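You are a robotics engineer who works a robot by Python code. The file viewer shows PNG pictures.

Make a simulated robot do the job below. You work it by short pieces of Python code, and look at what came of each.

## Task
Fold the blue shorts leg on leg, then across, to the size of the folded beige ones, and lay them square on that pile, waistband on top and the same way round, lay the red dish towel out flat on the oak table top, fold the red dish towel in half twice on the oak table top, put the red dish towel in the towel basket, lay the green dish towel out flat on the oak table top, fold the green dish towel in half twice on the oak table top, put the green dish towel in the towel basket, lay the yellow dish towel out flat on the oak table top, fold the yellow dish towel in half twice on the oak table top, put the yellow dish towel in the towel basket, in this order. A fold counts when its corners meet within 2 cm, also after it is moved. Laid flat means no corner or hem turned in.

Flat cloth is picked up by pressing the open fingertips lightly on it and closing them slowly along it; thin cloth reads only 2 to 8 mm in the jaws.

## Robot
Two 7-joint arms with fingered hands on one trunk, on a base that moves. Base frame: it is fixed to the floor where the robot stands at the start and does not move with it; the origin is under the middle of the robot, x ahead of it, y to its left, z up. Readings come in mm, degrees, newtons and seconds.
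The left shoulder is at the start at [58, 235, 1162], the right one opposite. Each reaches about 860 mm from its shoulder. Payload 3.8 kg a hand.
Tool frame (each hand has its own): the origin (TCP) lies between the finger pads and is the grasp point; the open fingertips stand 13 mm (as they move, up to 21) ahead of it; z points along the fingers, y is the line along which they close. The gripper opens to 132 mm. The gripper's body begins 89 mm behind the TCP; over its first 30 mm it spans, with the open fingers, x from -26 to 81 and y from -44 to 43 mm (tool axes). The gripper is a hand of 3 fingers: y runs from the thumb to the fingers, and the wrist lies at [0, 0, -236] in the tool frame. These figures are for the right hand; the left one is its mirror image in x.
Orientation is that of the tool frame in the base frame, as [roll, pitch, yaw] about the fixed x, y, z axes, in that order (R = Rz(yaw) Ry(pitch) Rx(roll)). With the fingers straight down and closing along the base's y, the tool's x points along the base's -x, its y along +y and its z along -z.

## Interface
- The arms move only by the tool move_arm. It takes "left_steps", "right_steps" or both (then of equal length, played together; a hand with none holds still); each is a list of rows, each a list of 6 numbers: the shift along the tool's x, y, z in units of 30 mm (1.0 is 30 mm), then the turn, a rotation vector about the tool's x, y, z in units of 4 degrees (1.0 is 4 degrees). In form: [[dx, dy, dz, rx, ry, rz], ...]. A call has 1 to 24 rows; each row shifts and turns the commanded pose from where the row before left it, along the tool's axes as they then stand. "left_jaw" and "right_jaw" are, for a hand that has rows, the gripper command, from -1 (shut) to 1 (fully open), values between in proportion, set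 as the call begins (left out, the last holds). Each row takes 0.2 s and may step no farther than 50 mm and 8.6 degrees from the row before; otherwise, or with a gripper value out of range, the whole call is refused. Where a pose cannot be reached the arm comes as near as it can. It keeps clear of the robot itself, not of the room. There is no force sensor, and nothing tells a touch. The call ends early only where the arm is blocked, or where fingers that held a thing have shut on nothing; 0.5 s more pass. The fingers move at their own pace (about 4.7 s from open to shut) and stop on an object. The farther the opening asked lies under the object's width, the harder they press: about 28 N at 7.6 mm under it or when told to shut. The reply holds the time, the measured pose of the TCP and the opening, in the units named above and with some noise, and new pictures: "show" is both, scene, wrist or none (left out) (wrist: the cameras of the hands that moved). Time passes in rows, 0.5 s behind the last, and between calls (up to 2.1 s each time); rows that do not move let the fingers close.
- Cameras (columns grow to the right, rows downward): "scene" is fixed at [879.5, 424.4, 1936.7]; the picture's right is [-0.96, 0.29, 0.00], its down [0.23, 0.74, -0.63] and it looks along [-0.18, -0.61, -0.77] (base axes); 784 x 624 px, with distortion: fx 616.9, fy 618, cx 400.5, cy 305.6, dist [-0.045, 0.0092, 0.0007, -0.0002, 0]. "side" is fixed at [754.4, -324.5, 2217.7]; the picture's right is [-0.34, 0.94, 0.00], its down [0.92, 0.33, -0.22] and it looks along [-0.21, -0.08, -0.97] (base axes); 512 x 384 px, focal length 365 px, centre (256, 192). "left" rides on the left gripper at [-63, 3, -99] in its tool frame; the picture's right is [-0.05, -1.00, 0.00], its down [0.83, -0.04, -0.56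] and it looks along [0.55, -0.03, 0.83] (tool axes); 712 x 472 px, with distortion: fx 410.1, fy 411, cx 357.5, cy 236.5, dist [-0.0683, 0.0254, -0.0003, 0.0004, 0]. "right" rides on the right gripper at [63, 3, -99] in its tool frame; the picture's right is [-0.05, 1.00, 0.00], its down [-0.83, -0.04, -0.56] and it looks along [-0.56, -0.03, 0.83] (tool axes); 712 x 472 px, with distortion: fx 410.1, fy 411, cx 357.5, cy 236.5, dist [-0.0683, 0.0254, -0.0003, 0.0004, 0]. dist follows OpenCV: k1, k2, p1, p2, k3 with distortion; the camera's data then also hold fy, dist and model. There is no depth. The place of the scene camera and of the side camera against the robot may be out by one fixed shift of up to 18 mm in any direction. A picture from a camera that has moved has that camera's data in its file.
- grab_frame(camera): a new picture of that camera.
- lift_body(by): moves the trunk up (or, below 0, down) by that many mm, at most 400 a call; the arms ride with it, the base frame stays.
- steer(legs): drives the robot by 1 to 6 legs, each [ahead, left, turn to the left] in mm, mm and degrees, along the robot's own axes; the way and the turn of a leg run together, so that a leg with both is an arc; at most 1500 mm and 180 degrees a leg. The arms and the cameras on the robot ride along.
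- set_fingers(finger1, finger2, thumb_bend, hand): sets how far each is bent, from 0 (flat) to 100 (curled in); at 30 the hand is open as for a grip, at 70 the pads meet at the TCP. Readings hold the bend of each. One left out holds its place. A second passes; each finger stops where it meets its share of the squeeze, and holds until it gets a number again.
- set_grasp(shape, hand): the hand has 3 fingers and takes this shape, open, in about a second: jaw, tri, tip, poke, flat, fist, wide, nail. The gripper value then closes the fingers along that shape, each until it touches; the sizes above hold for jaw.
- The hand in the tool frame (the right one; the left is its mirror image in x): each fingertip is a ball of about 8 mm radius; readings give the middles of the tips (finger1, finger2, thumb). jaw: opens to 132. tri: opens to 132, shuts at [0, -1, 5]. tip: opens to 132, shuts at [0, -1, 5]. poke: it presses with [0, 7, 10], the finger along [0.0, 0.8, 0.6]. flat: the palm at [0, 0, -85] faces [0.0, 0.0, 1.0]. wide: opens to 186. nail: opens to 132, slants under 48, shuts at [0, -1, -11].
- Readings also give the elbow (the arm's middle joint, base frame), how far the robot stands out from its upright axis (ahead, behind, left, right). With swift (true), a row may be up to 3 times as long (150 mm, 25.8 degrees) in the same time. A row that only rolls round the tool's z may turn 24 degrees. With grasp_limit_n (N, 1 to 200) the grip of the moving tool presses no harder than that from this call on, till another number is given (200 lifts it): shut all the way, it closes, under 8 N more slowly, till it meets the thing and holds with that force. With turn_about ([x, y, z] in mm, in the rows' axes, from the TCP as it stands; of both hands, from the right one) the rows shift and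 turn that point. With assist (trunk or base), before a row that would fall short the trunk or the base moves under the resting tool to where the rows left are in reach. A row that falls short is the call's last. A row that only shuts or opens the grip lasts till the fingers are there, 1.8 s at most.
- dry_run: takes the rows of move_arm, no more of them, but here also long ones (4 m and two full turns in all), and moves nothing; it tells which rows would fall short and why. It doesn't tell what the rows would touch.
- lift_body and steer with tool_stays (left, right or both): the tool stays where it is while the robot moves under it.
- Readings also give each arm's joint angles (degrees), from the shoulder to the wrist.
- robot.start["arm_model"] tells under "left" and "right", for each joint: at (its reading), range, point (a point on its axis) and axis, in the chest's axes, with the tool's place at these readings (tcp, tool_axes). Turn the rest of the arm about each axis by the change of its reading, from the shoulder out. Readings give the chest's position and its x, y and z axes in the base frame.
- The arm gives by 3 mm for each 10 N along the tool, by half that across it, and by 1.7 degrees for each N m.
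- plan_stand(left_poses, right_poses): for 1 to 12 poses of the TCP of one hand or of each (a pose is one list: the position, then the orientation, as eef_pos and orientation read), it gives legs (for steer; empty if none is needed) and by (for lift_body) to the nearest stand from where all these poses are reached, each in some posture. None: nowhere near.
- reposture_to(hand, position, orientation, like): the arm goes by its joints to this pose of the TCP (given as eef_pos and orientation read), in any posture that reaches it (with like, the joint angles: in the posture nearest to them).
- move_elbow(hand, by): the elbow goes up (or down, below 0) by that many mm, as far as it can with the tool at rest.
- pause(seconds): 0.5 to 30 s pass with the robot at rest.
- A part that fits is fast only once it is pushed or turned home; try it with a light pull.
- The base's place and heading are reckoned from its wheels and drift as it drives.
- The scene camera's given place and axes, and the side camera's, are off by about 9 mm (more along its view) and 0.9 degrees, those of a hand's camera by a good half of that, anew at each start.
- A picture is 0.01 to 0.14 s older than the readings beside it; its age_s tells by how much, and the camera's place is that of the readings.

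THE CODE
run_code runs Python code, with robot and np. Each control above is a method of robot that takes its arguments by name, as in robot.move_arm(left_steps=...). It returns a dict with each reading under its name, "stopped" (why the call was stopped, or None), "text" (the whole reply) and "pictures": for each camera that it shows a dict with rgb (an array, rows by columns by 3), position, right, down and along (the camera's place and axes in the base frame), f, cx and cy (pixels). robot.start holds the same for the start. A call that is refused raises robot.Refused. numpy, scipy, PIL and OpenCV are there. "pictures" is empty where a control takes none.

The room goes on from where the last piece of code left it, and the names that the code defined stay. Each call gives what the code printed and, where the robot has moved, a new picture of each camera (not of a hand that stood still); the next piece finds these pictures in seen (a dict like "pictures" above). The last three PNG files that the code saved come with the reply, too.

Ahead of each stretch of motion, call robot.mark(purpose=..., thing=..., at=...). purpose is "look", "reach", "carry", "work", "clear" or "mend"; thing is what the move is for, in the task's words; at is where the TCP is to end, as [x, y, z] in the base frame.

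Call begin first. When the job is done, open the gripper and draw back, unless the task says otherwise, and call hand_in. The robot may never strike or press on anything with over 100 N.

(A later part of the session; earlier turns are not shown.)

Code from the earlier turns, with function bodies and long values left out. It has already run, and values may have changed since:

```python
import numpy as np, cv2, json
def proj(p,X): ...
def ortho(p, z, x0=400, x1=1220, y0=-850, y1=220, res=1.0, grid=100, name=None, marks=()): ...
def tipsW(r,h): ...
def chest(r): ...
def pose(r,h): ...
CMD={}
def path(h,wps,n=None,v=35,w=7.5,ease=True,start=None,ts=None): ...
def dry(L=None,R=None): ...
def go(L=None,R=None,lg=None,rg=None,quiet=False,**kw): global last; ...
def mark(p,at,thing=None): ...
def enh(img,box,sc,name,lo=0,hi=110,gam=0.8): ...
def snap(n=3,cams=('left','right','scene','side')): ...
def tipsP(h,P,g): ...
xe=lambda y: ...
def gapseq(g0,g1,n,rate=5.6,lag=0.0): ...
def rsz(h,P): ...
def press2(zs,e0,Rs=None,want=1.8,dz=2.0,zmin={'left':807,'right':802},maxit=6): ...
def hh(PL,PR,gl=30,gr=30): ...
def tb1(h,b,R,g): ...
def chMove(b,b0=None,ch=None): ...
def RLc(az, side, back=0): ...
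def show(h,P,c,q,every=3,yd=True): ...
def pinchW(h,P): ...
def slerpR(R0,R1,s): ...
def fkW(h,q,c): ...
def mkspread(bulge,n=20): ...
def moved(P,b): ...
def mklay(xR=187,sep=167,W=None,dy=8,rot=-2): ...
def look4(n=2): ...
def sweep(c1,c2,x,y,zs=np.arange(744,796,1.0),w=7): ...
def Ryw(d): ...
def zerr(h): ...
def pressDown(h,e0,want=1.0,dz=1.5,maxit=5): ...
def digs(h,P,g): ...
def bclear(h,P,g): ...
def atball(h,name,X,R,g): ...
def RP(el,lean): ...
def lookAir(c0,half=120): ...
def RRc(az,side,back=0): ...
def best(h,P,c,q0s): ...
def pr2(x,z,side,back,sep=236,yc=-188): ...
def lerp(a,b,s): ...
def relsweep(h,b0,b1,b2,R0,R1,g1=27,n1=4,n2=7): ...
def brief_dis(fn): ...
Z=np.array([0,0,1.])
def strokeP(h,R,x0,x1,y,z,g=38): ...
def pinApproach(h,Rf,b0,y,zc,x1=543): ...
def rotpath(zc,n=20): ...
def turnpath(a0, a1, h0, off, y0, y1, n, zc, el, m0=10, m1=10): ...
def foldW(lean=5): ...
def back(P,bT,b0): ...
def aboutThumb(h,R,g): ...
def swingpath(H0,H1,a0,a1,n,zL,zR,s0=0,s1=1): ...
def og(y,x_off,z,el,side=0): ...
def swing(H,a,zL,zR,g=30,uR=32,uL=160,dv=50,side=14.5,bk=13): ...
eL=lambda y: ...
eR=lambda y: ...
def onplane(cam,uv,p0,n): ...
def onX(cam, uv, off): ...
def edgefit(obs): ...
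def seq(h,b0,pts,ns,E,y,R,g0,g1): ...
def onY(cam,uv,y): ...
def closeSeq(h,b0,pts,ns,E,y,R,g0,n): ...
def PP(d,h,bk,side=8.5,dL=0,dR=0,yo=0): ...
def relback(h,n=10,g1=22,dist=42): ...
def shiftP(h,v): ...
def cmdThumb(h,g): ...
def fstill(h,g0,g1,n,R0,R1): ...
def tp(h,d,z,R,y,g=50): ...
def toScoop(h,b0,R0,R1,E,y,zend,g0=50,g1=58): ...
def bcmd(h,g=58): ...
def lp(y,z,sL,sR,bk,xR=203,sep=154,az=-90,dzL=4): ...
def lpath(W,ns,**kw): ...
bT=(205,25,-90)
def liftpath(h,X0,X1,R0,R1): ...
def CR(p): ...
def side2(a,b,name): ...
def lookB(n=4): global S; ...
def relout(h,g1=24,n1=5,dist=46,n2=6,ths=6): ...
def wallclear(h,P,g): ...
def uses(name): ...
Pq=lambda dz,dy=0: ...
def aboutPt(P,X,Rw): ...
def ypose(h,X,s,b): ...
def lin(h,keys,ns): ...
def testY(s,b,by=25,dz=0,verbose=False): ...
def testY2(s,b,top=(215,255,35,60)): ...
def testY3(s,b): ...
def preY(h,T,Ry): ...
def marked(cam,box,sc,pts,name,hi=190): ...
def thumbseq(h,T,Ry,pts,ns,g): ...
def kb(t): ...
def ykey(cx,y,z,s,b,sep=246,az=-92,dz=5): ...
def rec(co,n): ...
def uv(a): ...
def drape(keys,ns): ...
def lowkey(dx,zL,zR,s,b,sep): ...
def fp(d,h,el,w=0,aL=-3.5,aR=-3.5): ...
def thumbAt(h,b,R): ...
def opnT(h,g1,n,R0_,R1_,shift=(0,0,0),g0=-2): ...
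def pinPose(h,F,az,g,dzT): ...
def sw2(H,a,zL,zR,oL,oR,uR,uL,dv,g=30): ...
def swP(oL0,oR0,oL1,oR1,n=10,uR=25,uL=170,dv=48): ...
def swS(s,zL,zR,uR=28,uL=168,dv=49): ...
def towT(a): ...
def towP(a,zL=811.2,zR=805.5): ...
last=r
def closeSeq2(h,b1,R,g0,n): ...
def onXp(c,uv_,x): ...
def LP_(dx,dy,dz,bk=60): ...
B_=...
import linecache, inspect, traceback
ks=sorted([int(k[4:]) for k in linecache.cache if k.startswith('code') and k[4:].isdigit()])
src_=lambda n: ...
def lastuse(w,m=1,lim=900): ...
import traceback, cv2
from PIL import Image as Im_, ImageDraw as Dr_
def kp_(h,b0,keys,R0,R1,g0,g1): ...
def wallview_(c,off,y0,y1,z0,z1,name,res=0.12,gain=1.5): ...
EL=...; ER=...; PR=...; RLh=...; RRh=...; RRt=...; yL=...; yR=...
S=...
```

View /tmp/codes2.txt

```text
     1	#### 800
     2	W5=[(-648,787,8,8.5,16),(-628,803,8.5,9,19),(-603,826,9.5,9.5,23),(-582,848,10.5,10,27)]
     3	PL,PR=lpath(W5,[3,3,3],**kw)
     4	print([bclear('left',p,8) for p in PL][::2],[bclear('right',p,8) for p in PR][::2])
     5	mark('mend',list(PR[-1][0]))
     6	go(PL,PR)
     7	lookB()
     8	
     9	#### 801
    10	W6=[(-582,848,10.5,10,27),(-580,885,11.5,10,18),(-574,920,13,10,6)]
    11	PL,PR=lpath(W6,[4,4],**kw)
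    12	ch=chest(last)
    13	qL=show('left',PL,ch,last['left_joint angles'],4); qR=show('right',PR,ch,last['right_joint angles'],4)
    14	print(hh(PL,PR,0,0))
    15	if dry(PL,PR):
    16	    mark('mend',list(PR[-1][0]))
    17	    go(PL,PR)
    18	    lookB(6)
    19	
    20	#### 802
    21	W7=[(-574,920,13,10,6),(-590,922,12.5,10,18),(-622,915,11.5,10,32),(-655,898,10.5,10,42)]
    22	PL,PR=lpath(W7,[3,3,3],**kw)
    23	W8=[(-655,898,10.5,10,42),(-662,876,10,10,42),(-645,860,10,10,44),(-622,840,9.5,9.5,45),(-608,828,9,9,45)]
    24	PL2,PR2=lpath(W8,[2,2,2,2],**kw)
    25	ch=chest(last)
    26	qL=show('left',PL+PL2,ch,last['left_joint angles'],3); qR=show('right',PR+PR2,ch,last['right_joint angles'],3)
    27	print(hh(PL+PL2,PR+PR2,0,0))
    28	print([bclear('left',p,8) for p in PL2],[bclear('right',p,8) for p in PR2])
    29	for p,R in (PR[-1],PR2[1]): print('cam',np.round(p+R@np.array([63,3,-99])),'palm far',np.round(p+R@np.array([0,46,-89])),np.round(p+R@np.array([0,46,-138])))
    30	print(rsz('left',PL))
    31	
    32	#### 803
    33	mark('carry',list(PR[-1][0]))
    34	go(PL,PR)
    35	lookB(6)
    36	
    37	#### 804
    38	print([np.round(onz(S['left'],uv,822)) for uv in [(500,5),(465,190)]],[np.round(onz(S['right'],uv,818)) for uv in [(186,5),(238,195)]])
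    39	W8=[(-655,898,10.5,10,42),(-658,872,10,10,41),(-650,855,10,10,41),(-632,840,9.5,9.5,42),(-616,830,9,9,43)]
    40	PL2,PR2=lpath(W8,[3,2,2,2],**kw)
    41	print([bclear('right',p,8) for p in PR2])
    42	mark('carry',list(PR2[-1][0]))
    43	go(PL2,PR2)
    44	lookB(6)
    45	
    46	#### 805
    47	for o in [(-598,817,35),(-597,812,30),(-600,808,30),(-595,806,25),(-603,825,43),(-592,815,28)]:
    48	    a,b=lp(o[0],o[1],8.5,8.5,o[2],**kw); print(o,bclear('left',a,8),bclear('right',b,8),bclear('right',b,24),hh([a],[b],0,0))
    49	print('spine',[np.round(onz(S['left'],uv,768)) for uv in [(305,5),(315,150)]],[np.round(onz(S['right'],uv,765)) for uv in [(389,5),(391,130)]])
    50	print('belly',[np.round(onz(S['left'],uv,770)) for uv in [(447,5),(415,190)]],[np.round(onz(S['right'],uv,767)) for uv in [(243,5),(285,130)]])
    51	print('floor edge',[np.round(onz(S['left'],uv,748)) for uv in [(700,180),(640,330)]],[np.round(onz(S['right'],uv,745)) for uv in [(0,150),(50,290)]])
    52	
    53	#### 806
    54	W9=[(-616,830,9,9,43),(-608,818,8.5,8.5,36),(-601,805,8.5,8.5,29)]
    55	PL2,PR2=lpath(W9,[3,3],**kw)
    56	print([bclear('right',p,8) for p in PR2],hh(PL2,PR2,0,0))
    57	mark('carry',list(PR2[-1][0]))
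    58	go(PL2,PR2)
    59	lookB(6)
    60	
    61	#### 807
    62	def relout(h,g1=24,n1=5,dist=46,n2=6,ths=6):
    63	    p,R=CMD[h]; P=[]
    64	    gs=gapseq(-3,g1,n1)
    65	    for g in gs:
    66	        # thumb gives way by at most ths mm, the fingers take the rest
    67	        o=max(0,(g+3)/2-ths); P.append((p+R[:,1]*o,R))
    68	    p1=P[-1][0]
    69	    for i in range(1,n2+1):
    70	        t=i/n2; P.append((p1-R[:,2]*dist*t**1.2+Z*6*t,R))
    71	    return P
    72	PL=relout('left');PR=relout('right')
    73	print(gapseq(-3,24,5))
    74	print([bclear('right',p,24) for p in PR],hh(PL,PR,24,24))
    75	mark('clear',list(PR[-1][0]))
    76	go(PL,PR,lg=24,rg=24)
    77	lookB(6)
    78	
    79	#### 808
    80	S=snap(8)
    81	enh(S['right']['rgb'],(110,90,270,240),6,'/tmp/right.png',hi=110)
    82	enh(S['left']['rgb'],(460,0,600,240),4.2,'/tmp/left.png',hi=80)
    83	for z in (760,768):
    84	    print(z,'R ply2',[np.round(onz(S['right'],uv,z),1) for uv in [(117,3),(133,95),(164,206)]],'ply4',[np.round(onz(S['right'],uv,z+4),1) for uv in [(161,3),(181,95),(206,193),(214,202)]])
    85	    print(z,'L ply2',[np.round(onz(S['left'],uv,z+3),1) for uv in [(569,3),(541,125),(537,196)]],'ply4',[np.round(onz(S['left'],uv,z+7),1) for uv in [(531,3),(516,125),(507,197)]])
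    86	print('spine',[np.round(onz(S['right'],uv,768)) for uv in [(445,3),(447,130)]],[np.round(onz(S['left'],uv,772)) for uv in [(260,3),(281,170)]])
    87	
    88	#### 809
    89	c=S['right']; print(c['position'])
    90	print('rim inner',[np.round(onz(c,uv,843),1) for uv in [(5,40),(35,130),(68,220),(85,265)]])
    91	print('floor edge',[np.round(onz(c,uv,747),1) for uv in [(78,3),(97,100),(122,200),(130,235)]])
    92	cc=dict(c); cc['rgb']=np.clip(np.array(c['rgb'],float)*2.4,0,255).astype(np.uint8)
    93	ortho(cc,755,120,290,-710,-490,res=0.22,grid=20,name='/tmp/o.png')
    94	enh(c['rgb'],(0,0,240,300),3.2,'/tmp/right.png',hi=80)
    95	print(inspect.signature(digs)); 
    96	D=digs('right',(np.zeros(3),np.eye(3)),58); print({k:np.round(v[0] if isinstance(v,tuple) else v,1) for k,v in D.items()}, D.get('tP'))
    97	print(inspect.signature(fstill))
    98	
    99	#### 810
   100	def wallclear(h,P,g):
   101	    out=(1e9,'')
   102	    for k,(c,r) in digs(h,P,g).items():
   103	        yw=-521.5+(min(c[2],845)-747)*6/96-0.055*(c[0]-200)
   104	        if c[2]<=845: d=yw-c[1]-r
   105	        else:
   106	            dy=max(0,yw-c[1]) if c[1]<yw else -max(0,c[1]-(yw+14)); d=np.hypot(dy,c[2]-845)-r
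   107	        if d<out[0]: out=(round(float(d),1),k)
   108	    return out
   109	pin=np.array([191,-542.5,757.0])
   110	for az,g in [(-52,32),(-47,32),(-42,30),(-37,28),(-32,28)]:
   111	  for s in (14,20,26):
   112	    # back such that far finger is 5.5 above thumb
   113	    bs=np.arange(0,25,0.5); 
   114	    f=[tipsP('right',tb1('right',pin,RRc(az,s,b),g),g) for b in bs]
   115	    i=int(np.argmin([abs(t[1][2]-t[2][2]-5.5) for t in f])); P=tb1('right',pin,RRc(az,s,bs[i]),g)
   116	    print(az,g,s,bs[i],np.round(f[i][0]),np.round(f[i][1]),wallclear('right',P,g),bclear('right',P,g))
   117	del f
   118	
   119	#### 811
   120	def uses(name):
   121	    out=[]
   122	    def rec(co):
   123	        return any(i.opname=='LOAD_GLOBAL' and i.argval==name for i in dis.get_instructions(co)) or any(rec(c) for c in co.co_consts if isinstance(c,types.CodeType))
   124	    for n,v in list(globals().items()):
   125	        if isinstance(v,types.FunctionType) and v.__globals__ is globals() and rec(v.__code__): out.append(n)
   126	    return out
   127	for nm in ['f','pin','bs','i','s','g','az','P','D','c','cc','A','a','b','o','kw','W','ins','users','leg','im','ptsL','EL','ER','yL','yR']:
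   128	    u=uses(nm)
   129	    if u: print(nm,u)
   130	
   131	#### 812
   132	Rq=RRc(-40,20,12.7); gq=30
   133	pin=np.array([189,-543.5,757.0])
   134	Pq=lambda dz,dy=0: tb1('right',pin+np.array([0,dy,dz]),Rq,gq)
   135	PR=path('right',[Pq(92,-14)],n=9)+path('right',[Pq(50,-6),Pq(14)],n=7,start=Pq(92,-14))
   136	print(rsz('right',PR)); print([wallclear('right',p,gq)[0] for p in PR]); print([bclear('right',p,gq)[0] for p in PR])
   137	print(hh([CMD['left']]*len(PR),PR,24,30))
   138	qR=show('right',PR,chest(last),last['right_joint angles'],4)
   139	print(dry(None,PR))
   140	
   141	#### 813
   142	p0,R0=CMD['right']; bb0=bcmd('right',25)
   143	PR=[]
   144	N=12
   145	for i in range(1,N+1):
   146	    t=i/N; sr=min(1,t/0.75); 
   147	    tgt=pin+np.array([0,0,14]); b=bb0+(tgt-bb0)*np.array([t,t**2,t**1.3])
   148	    PR.append(tb1('right',b,slerpR(R0,Rq,sr),gq))
   149	print(rsz('right',PR)); print([wallclear('right',p,gq)[0] for p in PR]); print([bclear('right',p,gq)[0] for p in PR])
   150	mark('mend',list(PR[-1][0]))
   151	go(None,PR,rg=gq)
   152	print(tipsW(last,'right'))
   153	S=snap(6)
   154	enh(S['right']['rgb'],(100,0,620,400),2,'/tmp/right.png',hi=100)
   155	enh(S['scene']['rgb'],(480,170,600,280),7,'/tmp/o.png',hi=170)
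   156	
   157	#### 814
   158	cn=S['right']
   159	for nm,a,b in [('speck1',(196.5,156.5),(320,221.5)),('speck2',(202,175),(302,239)),('speck3',(177.5,75),(402,146)),('ply2 bend',(133,95),(352,107)),('stripeA hem near',(283,189),(343,347)),('ply1',(200,196),(268,256))]:
   160	    print(nm,tri([(c,a),(cn,b)]))
   161	for z in (760,765,770): print(z,'corner4',np.round(onz(cn,(275,286),z),1),'ply2 edge',np.round(onz(cn,(275,183),z),1))
   162	print('pin px',[np.round(proj(cn,[189,-543,z])) for z in (762,755,748)])
   163	
   164	#### 815
   165	pin=np.array([188,-547,757.0])
   166	e0=zerr('right')
   167	PR=path('right',[Pq(1.5)],n=5)
   168	mark('mend',list(PR[-1][0]))
   169	go(None,PR)
   170	print(tipsW(last,'right'),'zerr',zerr('right')-e0,last['right_fingertips'])
   171	for k in range(3):
   172	    if zerr('right')-e0>1.1: break
   173	    p,R=CMD['right']; go(None,[(p-Z*1.3,R)],quiet=True)
   174	    print(np.round(tipsW(last,'right')[:,2],1),'zerr',round(zerr('right')-e0,2))
   175	S=snap(6)
   176	enh(S['right']['rgb'],(100,0,620,400),2,'/tmp/right.png',hi=100)
   177	
   178	#### 816
   179	print(last['right_bend'])
   180	bnd=last['right_bend']
   181	r=robot.set_fingers(finger1=float(bnd[0])+3,finger2=float(bnd[1])+4,hand='right'); last=r
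   182	print(r['right_bend'],r['right_fingertips'],np.round(tipsW(last,'right'),1),zerr('right')-e0)
   183	seen_=robot.grab_frame(camera='right')
   184	print(seen_.keys())
   185	
   186	#### 817
   187	S=snap(6)
   188	enh(S['right']['rgb'],(100,0,620,400),2,'/tmp/right.png',hi=100)
   189	#### 818
   190	def aboutPt(P,X,Rw): 
   191	    p,R=P; return (X+Rw@(p-X),Rw@R)
   192	p,R=CMD['right']; tb=p+R@np.array(last['right_fingertips'][2])
   193	t=tipsW(last,'right'); dvec=t[1]-t[2]; dvec[2]=0; dvec/=np.linalg.norm(dvec)
   194	ax=np.cross(dvec,Z)
   195	P1=aboutPt(CMD['right'],tb,Rot.from_rotvec(ax*np.radians(3.8)).as_matrix())
   196	print(np.round(P1[0]+P1[1]@np.array(last['right_fingertips'][1]),1))
   197	PR=[P1]+[aboutPt(P1,tb,Rz(a)) for a in (2.5,5,7.5,10)]
   198	print([np.round(q[0]+q[1]@np.array(last['right_fingertips'][1]),1) for q in PR],wallclear('right',PR[-1],28))
   199	mark('mend',list(PR[-1][0]))
   200	go(None,PR)
   201	print(last['right_bend'],np.round(tipsW(last,'right'),1),zerr('right')-e0)
   202	
   203	#### 819
   204	S=snap(6)
   205	enh(S['right']['rgb'],(100,0,620,400),2,'/tmp/right.png',hi=100)
   206	cc=dict(S['right']); cc['rgb']=np.clip(np.array(cc['rgb'],float)*2.4,0,255).astype(np.uint8)
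   207	ortho(cc,760,150,300,-660,-510,res=0.17,grid=10,name='/tmp/o.png')
   208	#### 820
   209	p,R=CMD['right']; tb=p+R@np.array(last['right_fingertips'][2])
   210	PR=[aboutPt(CMD['right'],tb,Rz(a)) for a in (2.5,5,7)]
   211	f2=PR[-1][0]+PR[-1][1]@np.array(last['right_fingertips'][1])
   212	dvec=f2-tb; dvec[2]=0; dvec/=np.linalg.norm(dvec); ax=np.cross(dvec,Z)
   213	Pe=PR[-1]
   214	PR+=[Pe]+[aboutPt(Pe,f2,Rot.from_rotvec(-ax*np.radians(a)).as_matrix()) for a in (4,9,14,18)]
   215	for q in PR: print([np.round(q[0]+q[1]@np.array(v),1) for v in last['right_fingertips']],wallclear('right',q,28))
   216	print(hh([CMD['left']]*len(PR),PR,24,30))
   217	qR=show('right',PR,chest(last),last['right_joint angles'],4)
   218	print(dry(None,PR))
   219	#### 821
   220	PR=[aboutPt(CMD['right'],tb,Rz(a)) for a in (2.5,5,7)]
   221	Pe=PR[-1]
   222	PR+=[Pe,(Pe[0]+Z*3+np.array([0,0.5,0]),Pe[1]),(Pe[0]+Z*9+np.array([0,2,0]),Pe[1]),(Pe[0]+Z*19+np.array([0,4,0]),Pe[1])]
   223	print([wallclear('right',q,28) for q in PR])
   224	mark('mend',list(PR[-1][0]))
   225	go(None,PR)
   226	print(np.round(tipsW(last,'right'),1))
   227	#### 822
   228	S=snap(6)
   229	enh(S['right']['rgb'],(100,0,620,400),2,'/tmp/right.png',hi=100)
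   230	cc=dict(S['right']); cc['rgb']=np.clip(np.array(cc['rgb'],float)*2.4,0,255).astype(np.uint8)
   231	ortho(cc,760,150,300,-660,-510,res=0.17,grid=10,name='/tmp/o.png')
   232	#### 823
   233	S=snap(6)
   234	enh(S['scene']['rgb'],(425,30,625,180),5.5,'/tmp/a.png',hi=190)
   235	enh(S['side']['rgb'],(140,0,250,145),7,'/tmp/b.png',hi=200)
   236	print(inspect.signature(sim), inspect.signature(ydist), inspect.signature(clear))
   237	print(ydist.__code__.co_consts, clear.__code__.co_consts)
   238	#### 824
   239	sc_,sd_=S['scene'],S['side']
   240	for nm,a,b in [('front L corner',(465.7,163),(197,135.3)),('front R corner',(566.5,145.5),(226.5,73)),('back L corner',(463.3,141),(186.8,126)),('rail wall L',(433.5,65),(148.5,115.5)),('rail wall R',(597,46),(205,9.5)),('rail bend L',(446,82),(170,123)),('rail bend R',(608,61),(223.5,19)),('top L',(473.5,71),(177,102))]:
   241	    print(nm,tri([(sc_,a),(sd_,b)]))
   242	# offset of fixed cameras against the told frame, from the green towel's far right corner
   243	print('green far corner fixed',tri([(sc_,(530,209.5)),(sd_,(225,109))]),'hand cam',np.round(onz(c,(447,135),772)))
   244	
   245	#### 825
   246	azY=-93
   247	uxY=np.array([-np.sin(np.radians(azY)),np.cos(np.radians(azY)),0]); fwY=np.array([np.cos(np.radians(azY)),np.sin(np.radians(azY)),0])
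   248	GL=np.array([363,-684,1008.]); GR=np.array([141,-672,1017.])
   249	def ypose(h,X,s,b): return fromPinch(h,np.array(X,float),(RLc if h=='left' else RRc)(azY,s,b))
   250	def lin(h,keys,ns):
   251	    out=[]
   252	    for a,b,n in zip(keys[:-1],keys[1:],ns):
   253	        for i in range(1,n+1):
   254	            t=i/n; out.append(ypose(h,np.array(a[0])*(1-t)+np.array(b[0])*t,a[1]*(1-t)+b[1]*t,a[2]*(1-t)+b[2]*t))
   255	    return out
   256	def testY(s,b,by=25,dz=0,verbose=False):
   257	    res={}
   258	    ch=chMove((225 if by<20 else 203.7,by,-90 if by<20 else -88.3))
   259	    ch=(ch[0]+np.array([0,0,dz]),ch[1]) if isinstance(ch,tuple) else ch
   260	    for h,G,sg in (('left',GL,1),('right',GR,-1)):
   261	        keys=[(G+np.array([0,110,-110]),10,40),(G+np.array([sg*25,80,-40]),s*0.6,95),(G+np.array([sg*30,20,-20]),s,b),(G,s,b),(G+np.array([0,90,40]),s*0.9,b-25),(G+np.array([0,190,150]),40,80),(G+np.array([0,330,220]),35,45)]
   262	        P=lin(h,keys,[8,8,3,5,6,6])
   263	        o=sim(h,P,ch,last[h+'_joint angles'])
   264	        q=np.array([x[1] for x in o]); err=max(x[0] for x in o)
   265	        m=np.minimum(q-LIM[:,0],LIM[:,1]-q).min(0)
   266	        res[h]=(round(err,1),np.round(m).astype(int).tolist(),np.round(o[18][1]).astype(int).tolist(),np.round(o[18][2]).astype(int).tolist(),np.round(o[18][3]).astype(int).tolist())
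   267	    print(s,b,by,dz); [print('   ',h,v) for h,v in res.items()]
   268	print(type(chMove((205,25,-90))))
   269	for s,b,by in [(30,135,25),(45,135,25),(60,135,25),(30,135,-60),(45,135,-60),(60,135,-60),(45,150,-60),(60,150,-60),(20,125,25),(20,140,-60)]: testY(s,b,by)
   270	
```

View /tmp/helpers.txt

```text
     1	def aboutPt(P,X,Rw): 
     2	    p,R=P; return (X+Rw@(p-X),Rw@R)
     3	
     4	def digs(h,P,g):
     5	    sx=1 if h=='right' else -1; p,R=P; o={}
     6	    for n,x,s in (('t',0,-1),('f1',12*sx,1),('f2',-12*sx,1)):
     7	        o[n+'b']=(p+R@np.array([x,s*(g/2+8.3),4.5]),8); o[n+'D']=(p+R@np.array([x,s*(g/2+18),-13]),10.5); o[n+'P']=(p+R@np.array([x,s*(43+0.45*g/2),-43]),12)
     8	        o[n+'M']=(p+R@np.array([x,s*36,-85]),14)
     9	    o['cam']=(p+R@np.array([68*sx,3,-102]),20); o['box']=(p+R@np.array([-60*sx,0,-125]),22)
    10	    return o
    11	
    12	def bclear(h,P,g):
    13	    w=(1e9,'')
    14	    for k,(c,r_) in digs(h,P,g).items():
    15	        t=np.clip((c[2]-745)/100,0,1); L={n:a+(b-a)*t for n,(a,b) in BK.items()}
    16	        d=min(c[0]-L['x0'],L['x1']-c[0],c[1]-L['y0'],L['y1']-c[1])
    17	        if c[2]>845: d=np.hypot(c[2]-845,d if d>0 else (0 if d>-14 else d+14))
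    18	        if d-r_<w[0]: w=(round(float(d-r_)),k)
    19	    return w
    20	
    21	def leg_to(b,frm=None):
    22	    c=np.array(frm if frm is not None else last['robot x, y, heading']);th=b[2]-c[2]
    23	    v=Rz(-c[2]-th/2)[:2,:2]@(np.array(b[:2])-c[:2])/np.sinc(np.radians(th/2)/np.pi)
    24	    return [float(v[0]),float(v[1]),float(th)]
    25	
    26	def sync(*hs):
    27	    for h in hs or HS: CMD[h]=pose(last,h)
    28	
    29	def brief(r):
    30	    global last
    31	    last=r;LOG.append({k:v for k,v in r.items() if k!='pictures'})
    32	    print('t',r['t'],'stopped',r['stopped'],'base',r['robot x, y, heading'],'chest',r['chest position'],'trunk',r['trunk travel left (down, up)'])
    33	    for h in('left','right'):
    34	        print(' ',h,r[h+'_eef_pos'],r[h+'_orientation'],'gap',r[h+'_finger_gap'],'q',np.round(r[h+'_joint angles']),'el',np.round(r[h+'_elbow']))
    35	
    36	def bcmd(h,g=58): return np.array(tipsP(h,CMD[h],g)[2])
    37	
    38	def zerr(h): return pose(last,h)[0][2]-CMD[h][0][2]
    39	
    40	def ortho(p,z,x0=400,x1=1220,y0=-850,y1=220,res=1.0,grid=100,name=None,marks=()):
    41	    # picture: up = +x, left = +y
    42	    xs=np.arange(x1,x0,-res); ys=np.arange(y1,y0,-res)
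    43	    X,Y=np.meshgrid(xs,ys,indexing='ij')
    44	    Pn=np.stack([X,Y,np.full_like(X,z)],-1).reshape(-1,3).astype(float)
    45	    K,d=Kd(p); Xc=(Pn-p['position'])@CR(p).T
    46	    zz=np.maximum(Xc[:,2],1e-3);a=Xc[:,0]/zz;b=Xc[:,1]/zz;r2=a*a+b*b
    47	    k=1+d[0]*r2+d[1]*r2*r2
    48	    u=K[0,0]*(a*k+2*d[2]*a*b+d[3]*(r2+2*a*a))+K[0,2]; v=K[1,1]*(b*k+d[2]*(r2+2*b*b)+2*d[3]*a*b)+K[1,2]
    49	    im=cv2.remap(np.ascontiguousarray(p['rgb']),u.reshape(X.shape).astype('f4'),v.reshape(X.shape).astype('f4'),cv2.INTER_CUBIC)
    50	    if name is None: return im
    51	    I=Image.fromarray(np.clip(255*(im/255.)**0.75,0,255).astype('u1')); D=ImageDraw.Draw(I,'RGBA')
    52	    if grid:
    53	        for x in np.arange(np.ceil(x0/grid)*grid,x1,grid):
    54	            r=(x1-x)/res; D.line([(0,r),(I.width,r)],fill=(255,255,255,60)); D.text((2,r),str(int(x)),fill=(255,255,0,255))
    55	        for y in np.arange(np.ceil(y0/grid)*grid,y1,grid):
    56	            c=(y1-y)/res; D.line([(c,0),(c,I.height)],fill=(255,255,255,60)); D.text((c+2,2),str(int(y)),fill=(255,255,0,255))
    57	    for m in marks:
    58	        r=(x1-m[0])/res;c=(y1-m[1])/res; D.ellipse([c-3,r-3,c+3,r+3],outline=(0,255,255,255))
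    59	    I.save(name); return im
    60	
    61	def enh(img,box,sc,name,lo=0,hi=110,gam=0.8):
    62	    x0,y0,x1,y1=box
    63	    c=img[y0:y1,x0:x1]
    64	    c=cv2.resize(c,None,fx=sc,fy=sc,interpolation=cv2.INTER_CUBIC)
    65	    c=(np.clip((c-lo)/(hi-lo),0,1)**gam*255).astype(np.uint8)
    66	    im=Image.fromarray(c)
    67	    from PIL import ImageDraw
    68	    d=ImageDraw.Draw(im)
    69	    st=20 if sc>3 else 50
    70	    for x in range((x0//st+1)*st,x1,st):
    71	        d.line([((x-x0+.5)*sc,0),((x-x0+.5)*sc,10)],fill=(255,0,0)); d.text(((x-x0)*sc,10),str(x),fill=(255,0,0))
    72	    for y in range((y0//st+1)*st,y1,st):
    73	        d.line([(0,(y-y0+.5)*sc),(10,(y-y0+.5)*sc)],fill=(255,0,0)); d.text((12,(y-y0)*sc),str(y),fill=(255,0,0))
    74	    im.save(name)
    75	
    76	def path(h,wps,n=None,v=35,w=7.5,ease=True,start=None,ts=None):
    77	    P=[start or CMD[h]]+[(np.array(p,float),R) for p,R in wps]
    78	    P=[(p,R) for p,R in P]
    79	    d=[max(np.linalg.norm(b[0]-a[0])/v,np.degrees(Rot.from_matrix(a[1].T@b[1]).magnitude())/w,1e-3) for a,b in zip(P,P[1:])]
    80	    T=np.r_[0,np.cumsum(d)] if ts is None else np.r_[0,ts]
    81	    if n is None: n=int(np.ceil(sum(d)+(1 if ease and sum(d)>2 else 0)))
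    82	    st=np.ones(n)
    83	    if ease and n>=4: st[0]=st[-1]=.5
    84	    t=np.minimum(np.cumsum(st)/st.sum()*T[-1],T[-1])
    85	    f=PchipInterpolator(T,np.array([p for p,_ in P]));sl=Slerp(T,Rot.from_matrix([R for _,R in P]))
    86	    return [(f(a),sl(a).as_matrix()) for a in t]
    87	
    88	def fb1(h,b,R,g=29.): return bp(h,[np.array(b,float)],R,[g],digit='fingers')[0]
    89	
    90	def bp(h,pts,R,gaps,digit='thumb'):
    91	    sg=1 if digit=='fingers' else -1
    92	    Rs=R if isinstance(R,list) else [R]*len(pts)
    93	    return [(np.array(b,float)-Ri@np.array([0,sg*(g/2+8.3),4.6]),Ri) for b,g,Ri in zip(pts,gaps,Rs)]
    94	
    95	def rsz(h,P):
    96	    m=np.array(rows(*CMD[h],list(P))); return np.round(np.linalg.norm(m[:,:3],axis=1)*30).astype(int).tolist(),np.round(np.linalg.norm(m[:,3:],axis=1)*4,1).tolist()
    97	
    98	def onY(cam,uv,y):
    99	    a=np.array(cam['position'],float); d=np.array(ray(cam,uv)).ravel(); return a+(y-a[1])/d[1]*d
   100	
   101	def marked(cam,box,sc,pts,name,hi=190):
   102	    enh(cam['rgb'],box,sc,name,hi=hi); I=Image.open(name).convert('RGB'); d_=ImageDraw.Draw(I)
   103	    for X in pts:
   104	        u,v=proj(cam,X); x=(u+0.5-box[0])*sc; y=(v+0.5-box[1])*sc; d_.ellipse([x-4,y-4,x+4,y+4],outline=(255,0,255),width=2)
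   105	    I.save(name)
   106	
   107	def side2(a,b,name):
   108	    A=Image.open(a);B=Image.open(b);I=Image.new('RGB',(A.width+B.width,max(A.height,B.height)));I.paste(A,(0,0));I.paste(B,(A.width,0));I.save(name)
   109	
   110	def clear(h,q,ch):
   111	    pp,RR,ps,ax=fk(h,q,True);P=ch[0]+ps@ch[1].T
   112	    rail=min(segd(P[1],P[3],RAIL,RAIL+[-400,20,0]),segd(P[3],P[5],RAIL,RAIL+[-400,20,0]),segd(P[1],P[3],RAIL,RAIL+[0,-64,0]))-48-8
   113	    wall=min(P[3][1]-wally(P[3][0])-48,P[5][1]-wally(P[5][0])-42)
   114	    return round(rail),round(P[3][1]-wally(P[3][0])-48),round(P[5][1]-wally(P[5][0])-42)
   115	
   116	def chMove(b,b0=None,ch=None):
   117	    b0=np.array(last['robot x, y, heading']) if b0 is None else b0; ch=ch or chest(last)
   118	    Q=Rz(b[2]-b0[2]); return np.array([b[0],b[1],0])+Q@(ch[0]-np.array([b0[0],b0[1],0])),Q@ch[1]
   119	
   120	jaw=lambda g:float(np.clip(2*g/132-1,-1,1))
   121	
   122	
```

View /tmp/A_l.png

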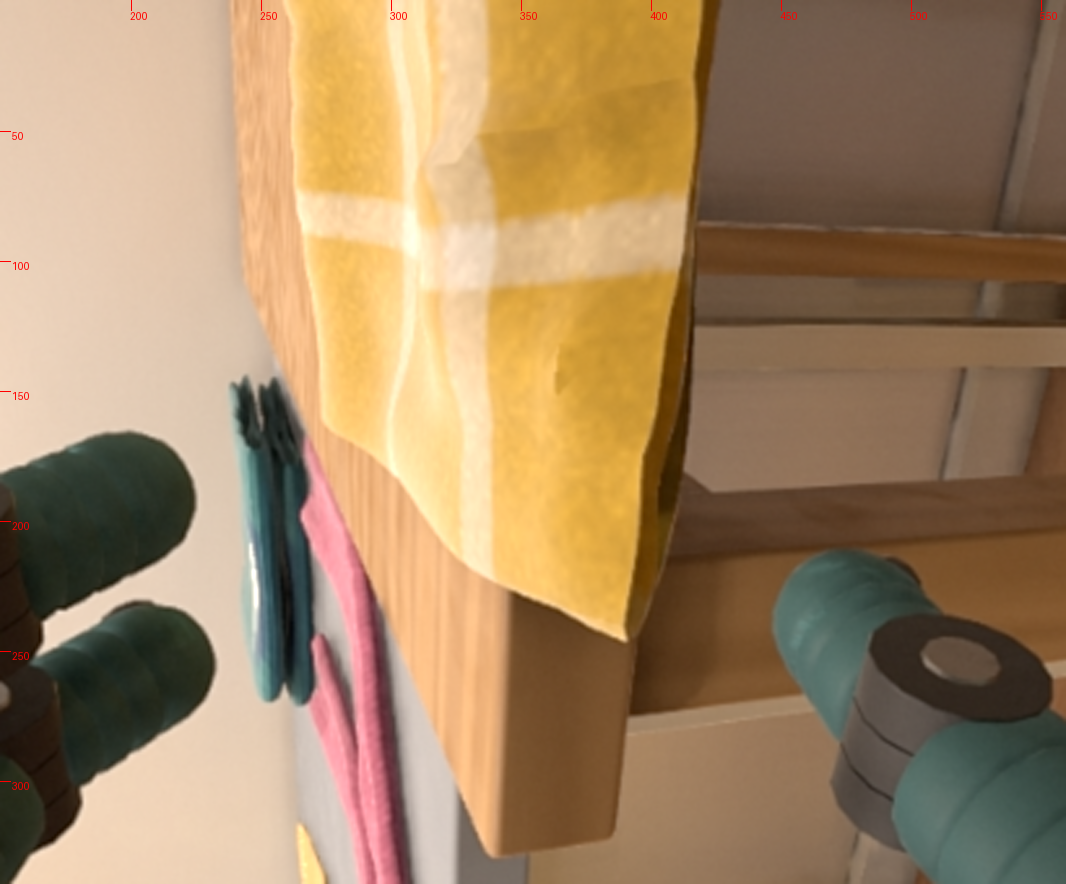

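```python
try:
    ptsL=[(-58,767),(-48,757),(-18,757),(-3,760),(-4,764),(-12,769),(-15,778),(-17,789),(-15,796)]
    ptsR=[(-57,752),(-46,740),(-18,740),(-2,744),(-3,753),(-10,760),(-15,764),(-19,771),(-20,780),(-17,788)]
    PL=seq('left',bcmd('left',68),ptsL,[1,1,2,2,1,2,2,2,1],EL,yL,RLh,68,68)
    PR=seq('right',bcmd('right',68),ptsR,[1,1,2,2,1,1,1,2,2,1],ER,yR,RRh,68,68)
    print(len(PL),len(PR),rsz('left',PL)[0],rsz('right',PR)[0],hh(PL,PR,68,68))
    mark('reach',PR[-1][0]); go(PL,PR)
except Exception: traceback.print_exc()
try:
    S=snap(8); S_s2=S
    print(tipsW(last,'left'),tipsW(last,'right'),S['left']['position'],S['right']['position'])
    ortho(S['scene'],803,x0=420,x1=660,y0=-150,y1=120,res=0.25,grid=20,name='/tmp/B_scene.png')
    ortho(S['left'],810,x0=440,x1=520,y0=30,y1=110,res=0.1,grid=10,name='/tmp/B_lo.png'); ortho(S['right'],802,x0=425,x1=505,y0=-120,y1=-40,res=0.1,grid=10,name='/tmp/B_ro.png')
    ortho(S['side'],803,x0=420,x1=660,y0=-150,y1=120,res=0.25,grid=20,name='/tmp/B_side.png')
    enh(S['right']['rgb'],(100,40,440,380),3.0,'/tmp/B_r.png',hi=150); enh(S['left']['rgb'],(270,40,610,380),3.0,'/tmp/B_l.png',hi=130)
except Exception: traceback.print_exc()
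try:
    # planning only: lay poses against the basket wall, and the arms' reach at the basket stand
    kw=dict(az=-92,xR=203,dzL=5)
    for o_ in [(-605,826,38),(-605,826,42),(-598,816,30),(-598,816,35),(-604,816,35),(-604,816,39),(-608,812,36),(-610,818,42)]:
        a_,b_=lp(o_[0],o_[1],8.5,8.5,o_[2],**kw); print(o_,wallclear('left',a_,24),wallclear('right',b_,24),hh([a_],[b_],0,0))
    b0=tuple(last['robot x, y, heading']); C0_=lp(-414,985,14,10,20); Q_=[back(c_,bT,b0) for c_ in C0_]
    print('pre-steer',[pinchW(h_,q_).round() for h_,q_ in zip(('left','right'),Q_)])
    Wc_=[(-414,985,14,10,20),(-480,988,14,10,23),(-545,984,13,10,27),(-605,962,12,10,33),(-645,925,11,10,39),(-666,886,10,10,41),(-627,852,9.5,9.5,42),(-600,816,8.5,8.5,34)]
    LL_,LR_=lpath(Wc_,[3]*7,**kw); chT=chMove(bT)
    for h_,q_,P2_ in (('left',Q_[0],LL_),('right',Q_[1],LR_)):
        P1_=liftpath(h_,pinchW(h_,CMD[h_]),pinchW(h_,q_),CMD[h_][1],q_[1]); o_=show(h_,P1_,chest(last),last[h_+'_joint angles'],7)
        show(h_,P2_,chT,o_[-1][1],6)
    print(hh(LL_,LR_,0,0))
except Exception: traceback.print_exc()
```

```text
14 14 [13, 14, 15, 15, 8, 8, 4, 5, 5, 5, 5, 6, 6, 7] [17, 16, 14, 14, 8, 8, 9, 10, 6, 4, 4, 5, 5, 9] [15, 15, 15, 15, 15, 15, 14, 14, 14, 14, 14, 14, 14, 14]
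t 1701.7 stopped None base [-7.5, 2.7, -5.0] chest [6.2, 1.8, 1147.7] trunk [-443.0, 39.0]
  left [488.4, 76.6, 837.4] [107.1, 2.5, 79.4] gap 67.5 q [ 56.  51. -82. 126. -30. -83. 101.] el [282. 411. 979.]
  right [472.5, -77.9, 829.7] [106.8, -2.5, 94.9] gap 67.1 q [ 73.  39. -98. 120. -24. -90. 110.] el [ 279. -379. 1002.]
  err left [ 0.4 -0.1 -0.4] [-0.1  0.3  0. ] gap 67.5 tipz [876.3 875.7 795. ]
  err right [-0.9  0.7 -0.1] [ 0.2 -0.   0.2] gap 67.1 tipz [869.  868.2 787.2]
[[503.8  63.5 876.3]
 [507.3  86.5 875.7]
 [479.   76.8 795. ]] [[488.4 -66.4 869. ]
 [490.3 -90.4 868.2]
 [463.4 -76.7 787.2]] [381.5  28.4 867.7] [377.5 -28.5 865.8]
(-605, 826, 38) (7.6, 'tP') (9.0, 'tP') [15]
(-605, 826, 42) (6.9, 'tP') (8.3, 'tP') [15]
(-598, 816, 30) (2.4, 'tP') (3.8, 'tP') [15]
(-598, 816, 35) (0.7, 'tP') (2.1, 'tP') [15]
(-604, 816, 35) (6.7, 'tP') (8.1, 'tP') [15]
(-604, 816, 39) (5.8, 'tP') (4.6, 'tM') [15]
(-608, 812, 36) (10.2, 'tP') (7.4, 'tM') [15]
(-610, 818, 42) (7.8, 'tM') (3.5, 'tM') [15]
pre-steer [array([443., 116., 989.]), array([430., -38., 985.])]
l 6 0.0 [ 78.  64. -63. 131.  41. -75.  86.] el [ 325.  431. 1112.] tcp [510.  76. 935.] 733 (790, 1153, 864)
l 13 0.0 [ 86.  77. -53. 132.  84. -76.  74.] el [ 293.  468. 1179.] tcp [443. 117. 994.] 765 (832, 1189, 911)
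l 5 0.1 [ 88.  66. -57. 107.  77. -72.  57.] el [ 657. -276. 1159.] tcp [ 358. -550.  994.] 95 (208, 464, 286)
l 11 0.0 [ 83.  57. -61.  92.  59. -58.  53.] el [ 625. -298. 1115.] tcp [ 358. -648.  935.] 13 (166, 440, 228)
l 17 0.2 [ 75.  55. -64.  96.  43. -53.  62.] el [ 630. -285. 1073.] tcp [ 358. -630.  862.] 76 (229, 453, 256)
l 20 0.1 [ 75.  54. -66.  95.  49. -57.  61.] el [ 625. -287. 1067.] tcp [ 358. -604.  826.] 110 (239, 451, 257)
r 6 0.0 [ 90.  50. -74. 125.  40. -80.  95.] el [ 306. -403. 1124.] tcp [495. -80. 927.] 239 (254, 317, 622)
r 13 0.0 [101.  46. -64. 121.  75. -88.  94.] el [ 325. -369. 1176.] tcp [428. -38. 990.] 273 (282, 353, 657)
r 5 0.1 [101.  43. -67.  99.  68. -80.  79.] el [-119. -344. 1170.] tcp [ 202. -542.  989.] 103 (207, 354, 284)
r 11 0.0 [ 96.  36. -73.  83.  51. -65.  74.] el [ -95. -349. 1128.] tcp [ 202. -641.  929.] 22 (166, 351, 226)
r 17 0.1 [ 89.  35. -77.  86.  38. -62.  83.] el [ -98. -341. 1084.] tcp [ 202. -623.  856.] 85 (230, 358, 254)
r 20 0.1 [ 88.  33. -77.  85.  44. -63.  81.] el [ -93. -340. 1074.] tcp [ 202. -597.  821.] 119 (240, 360, 255)
[29, 29, 29, 29, 28, 27, 27, 26, 25, 24, 24, 23, 22, 22, 21, 20, 20, 19, 18, 16, 15]
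at 1702 s; pictures: scene, right, left, side, B_side.png, B_r.png, B_l.png
```

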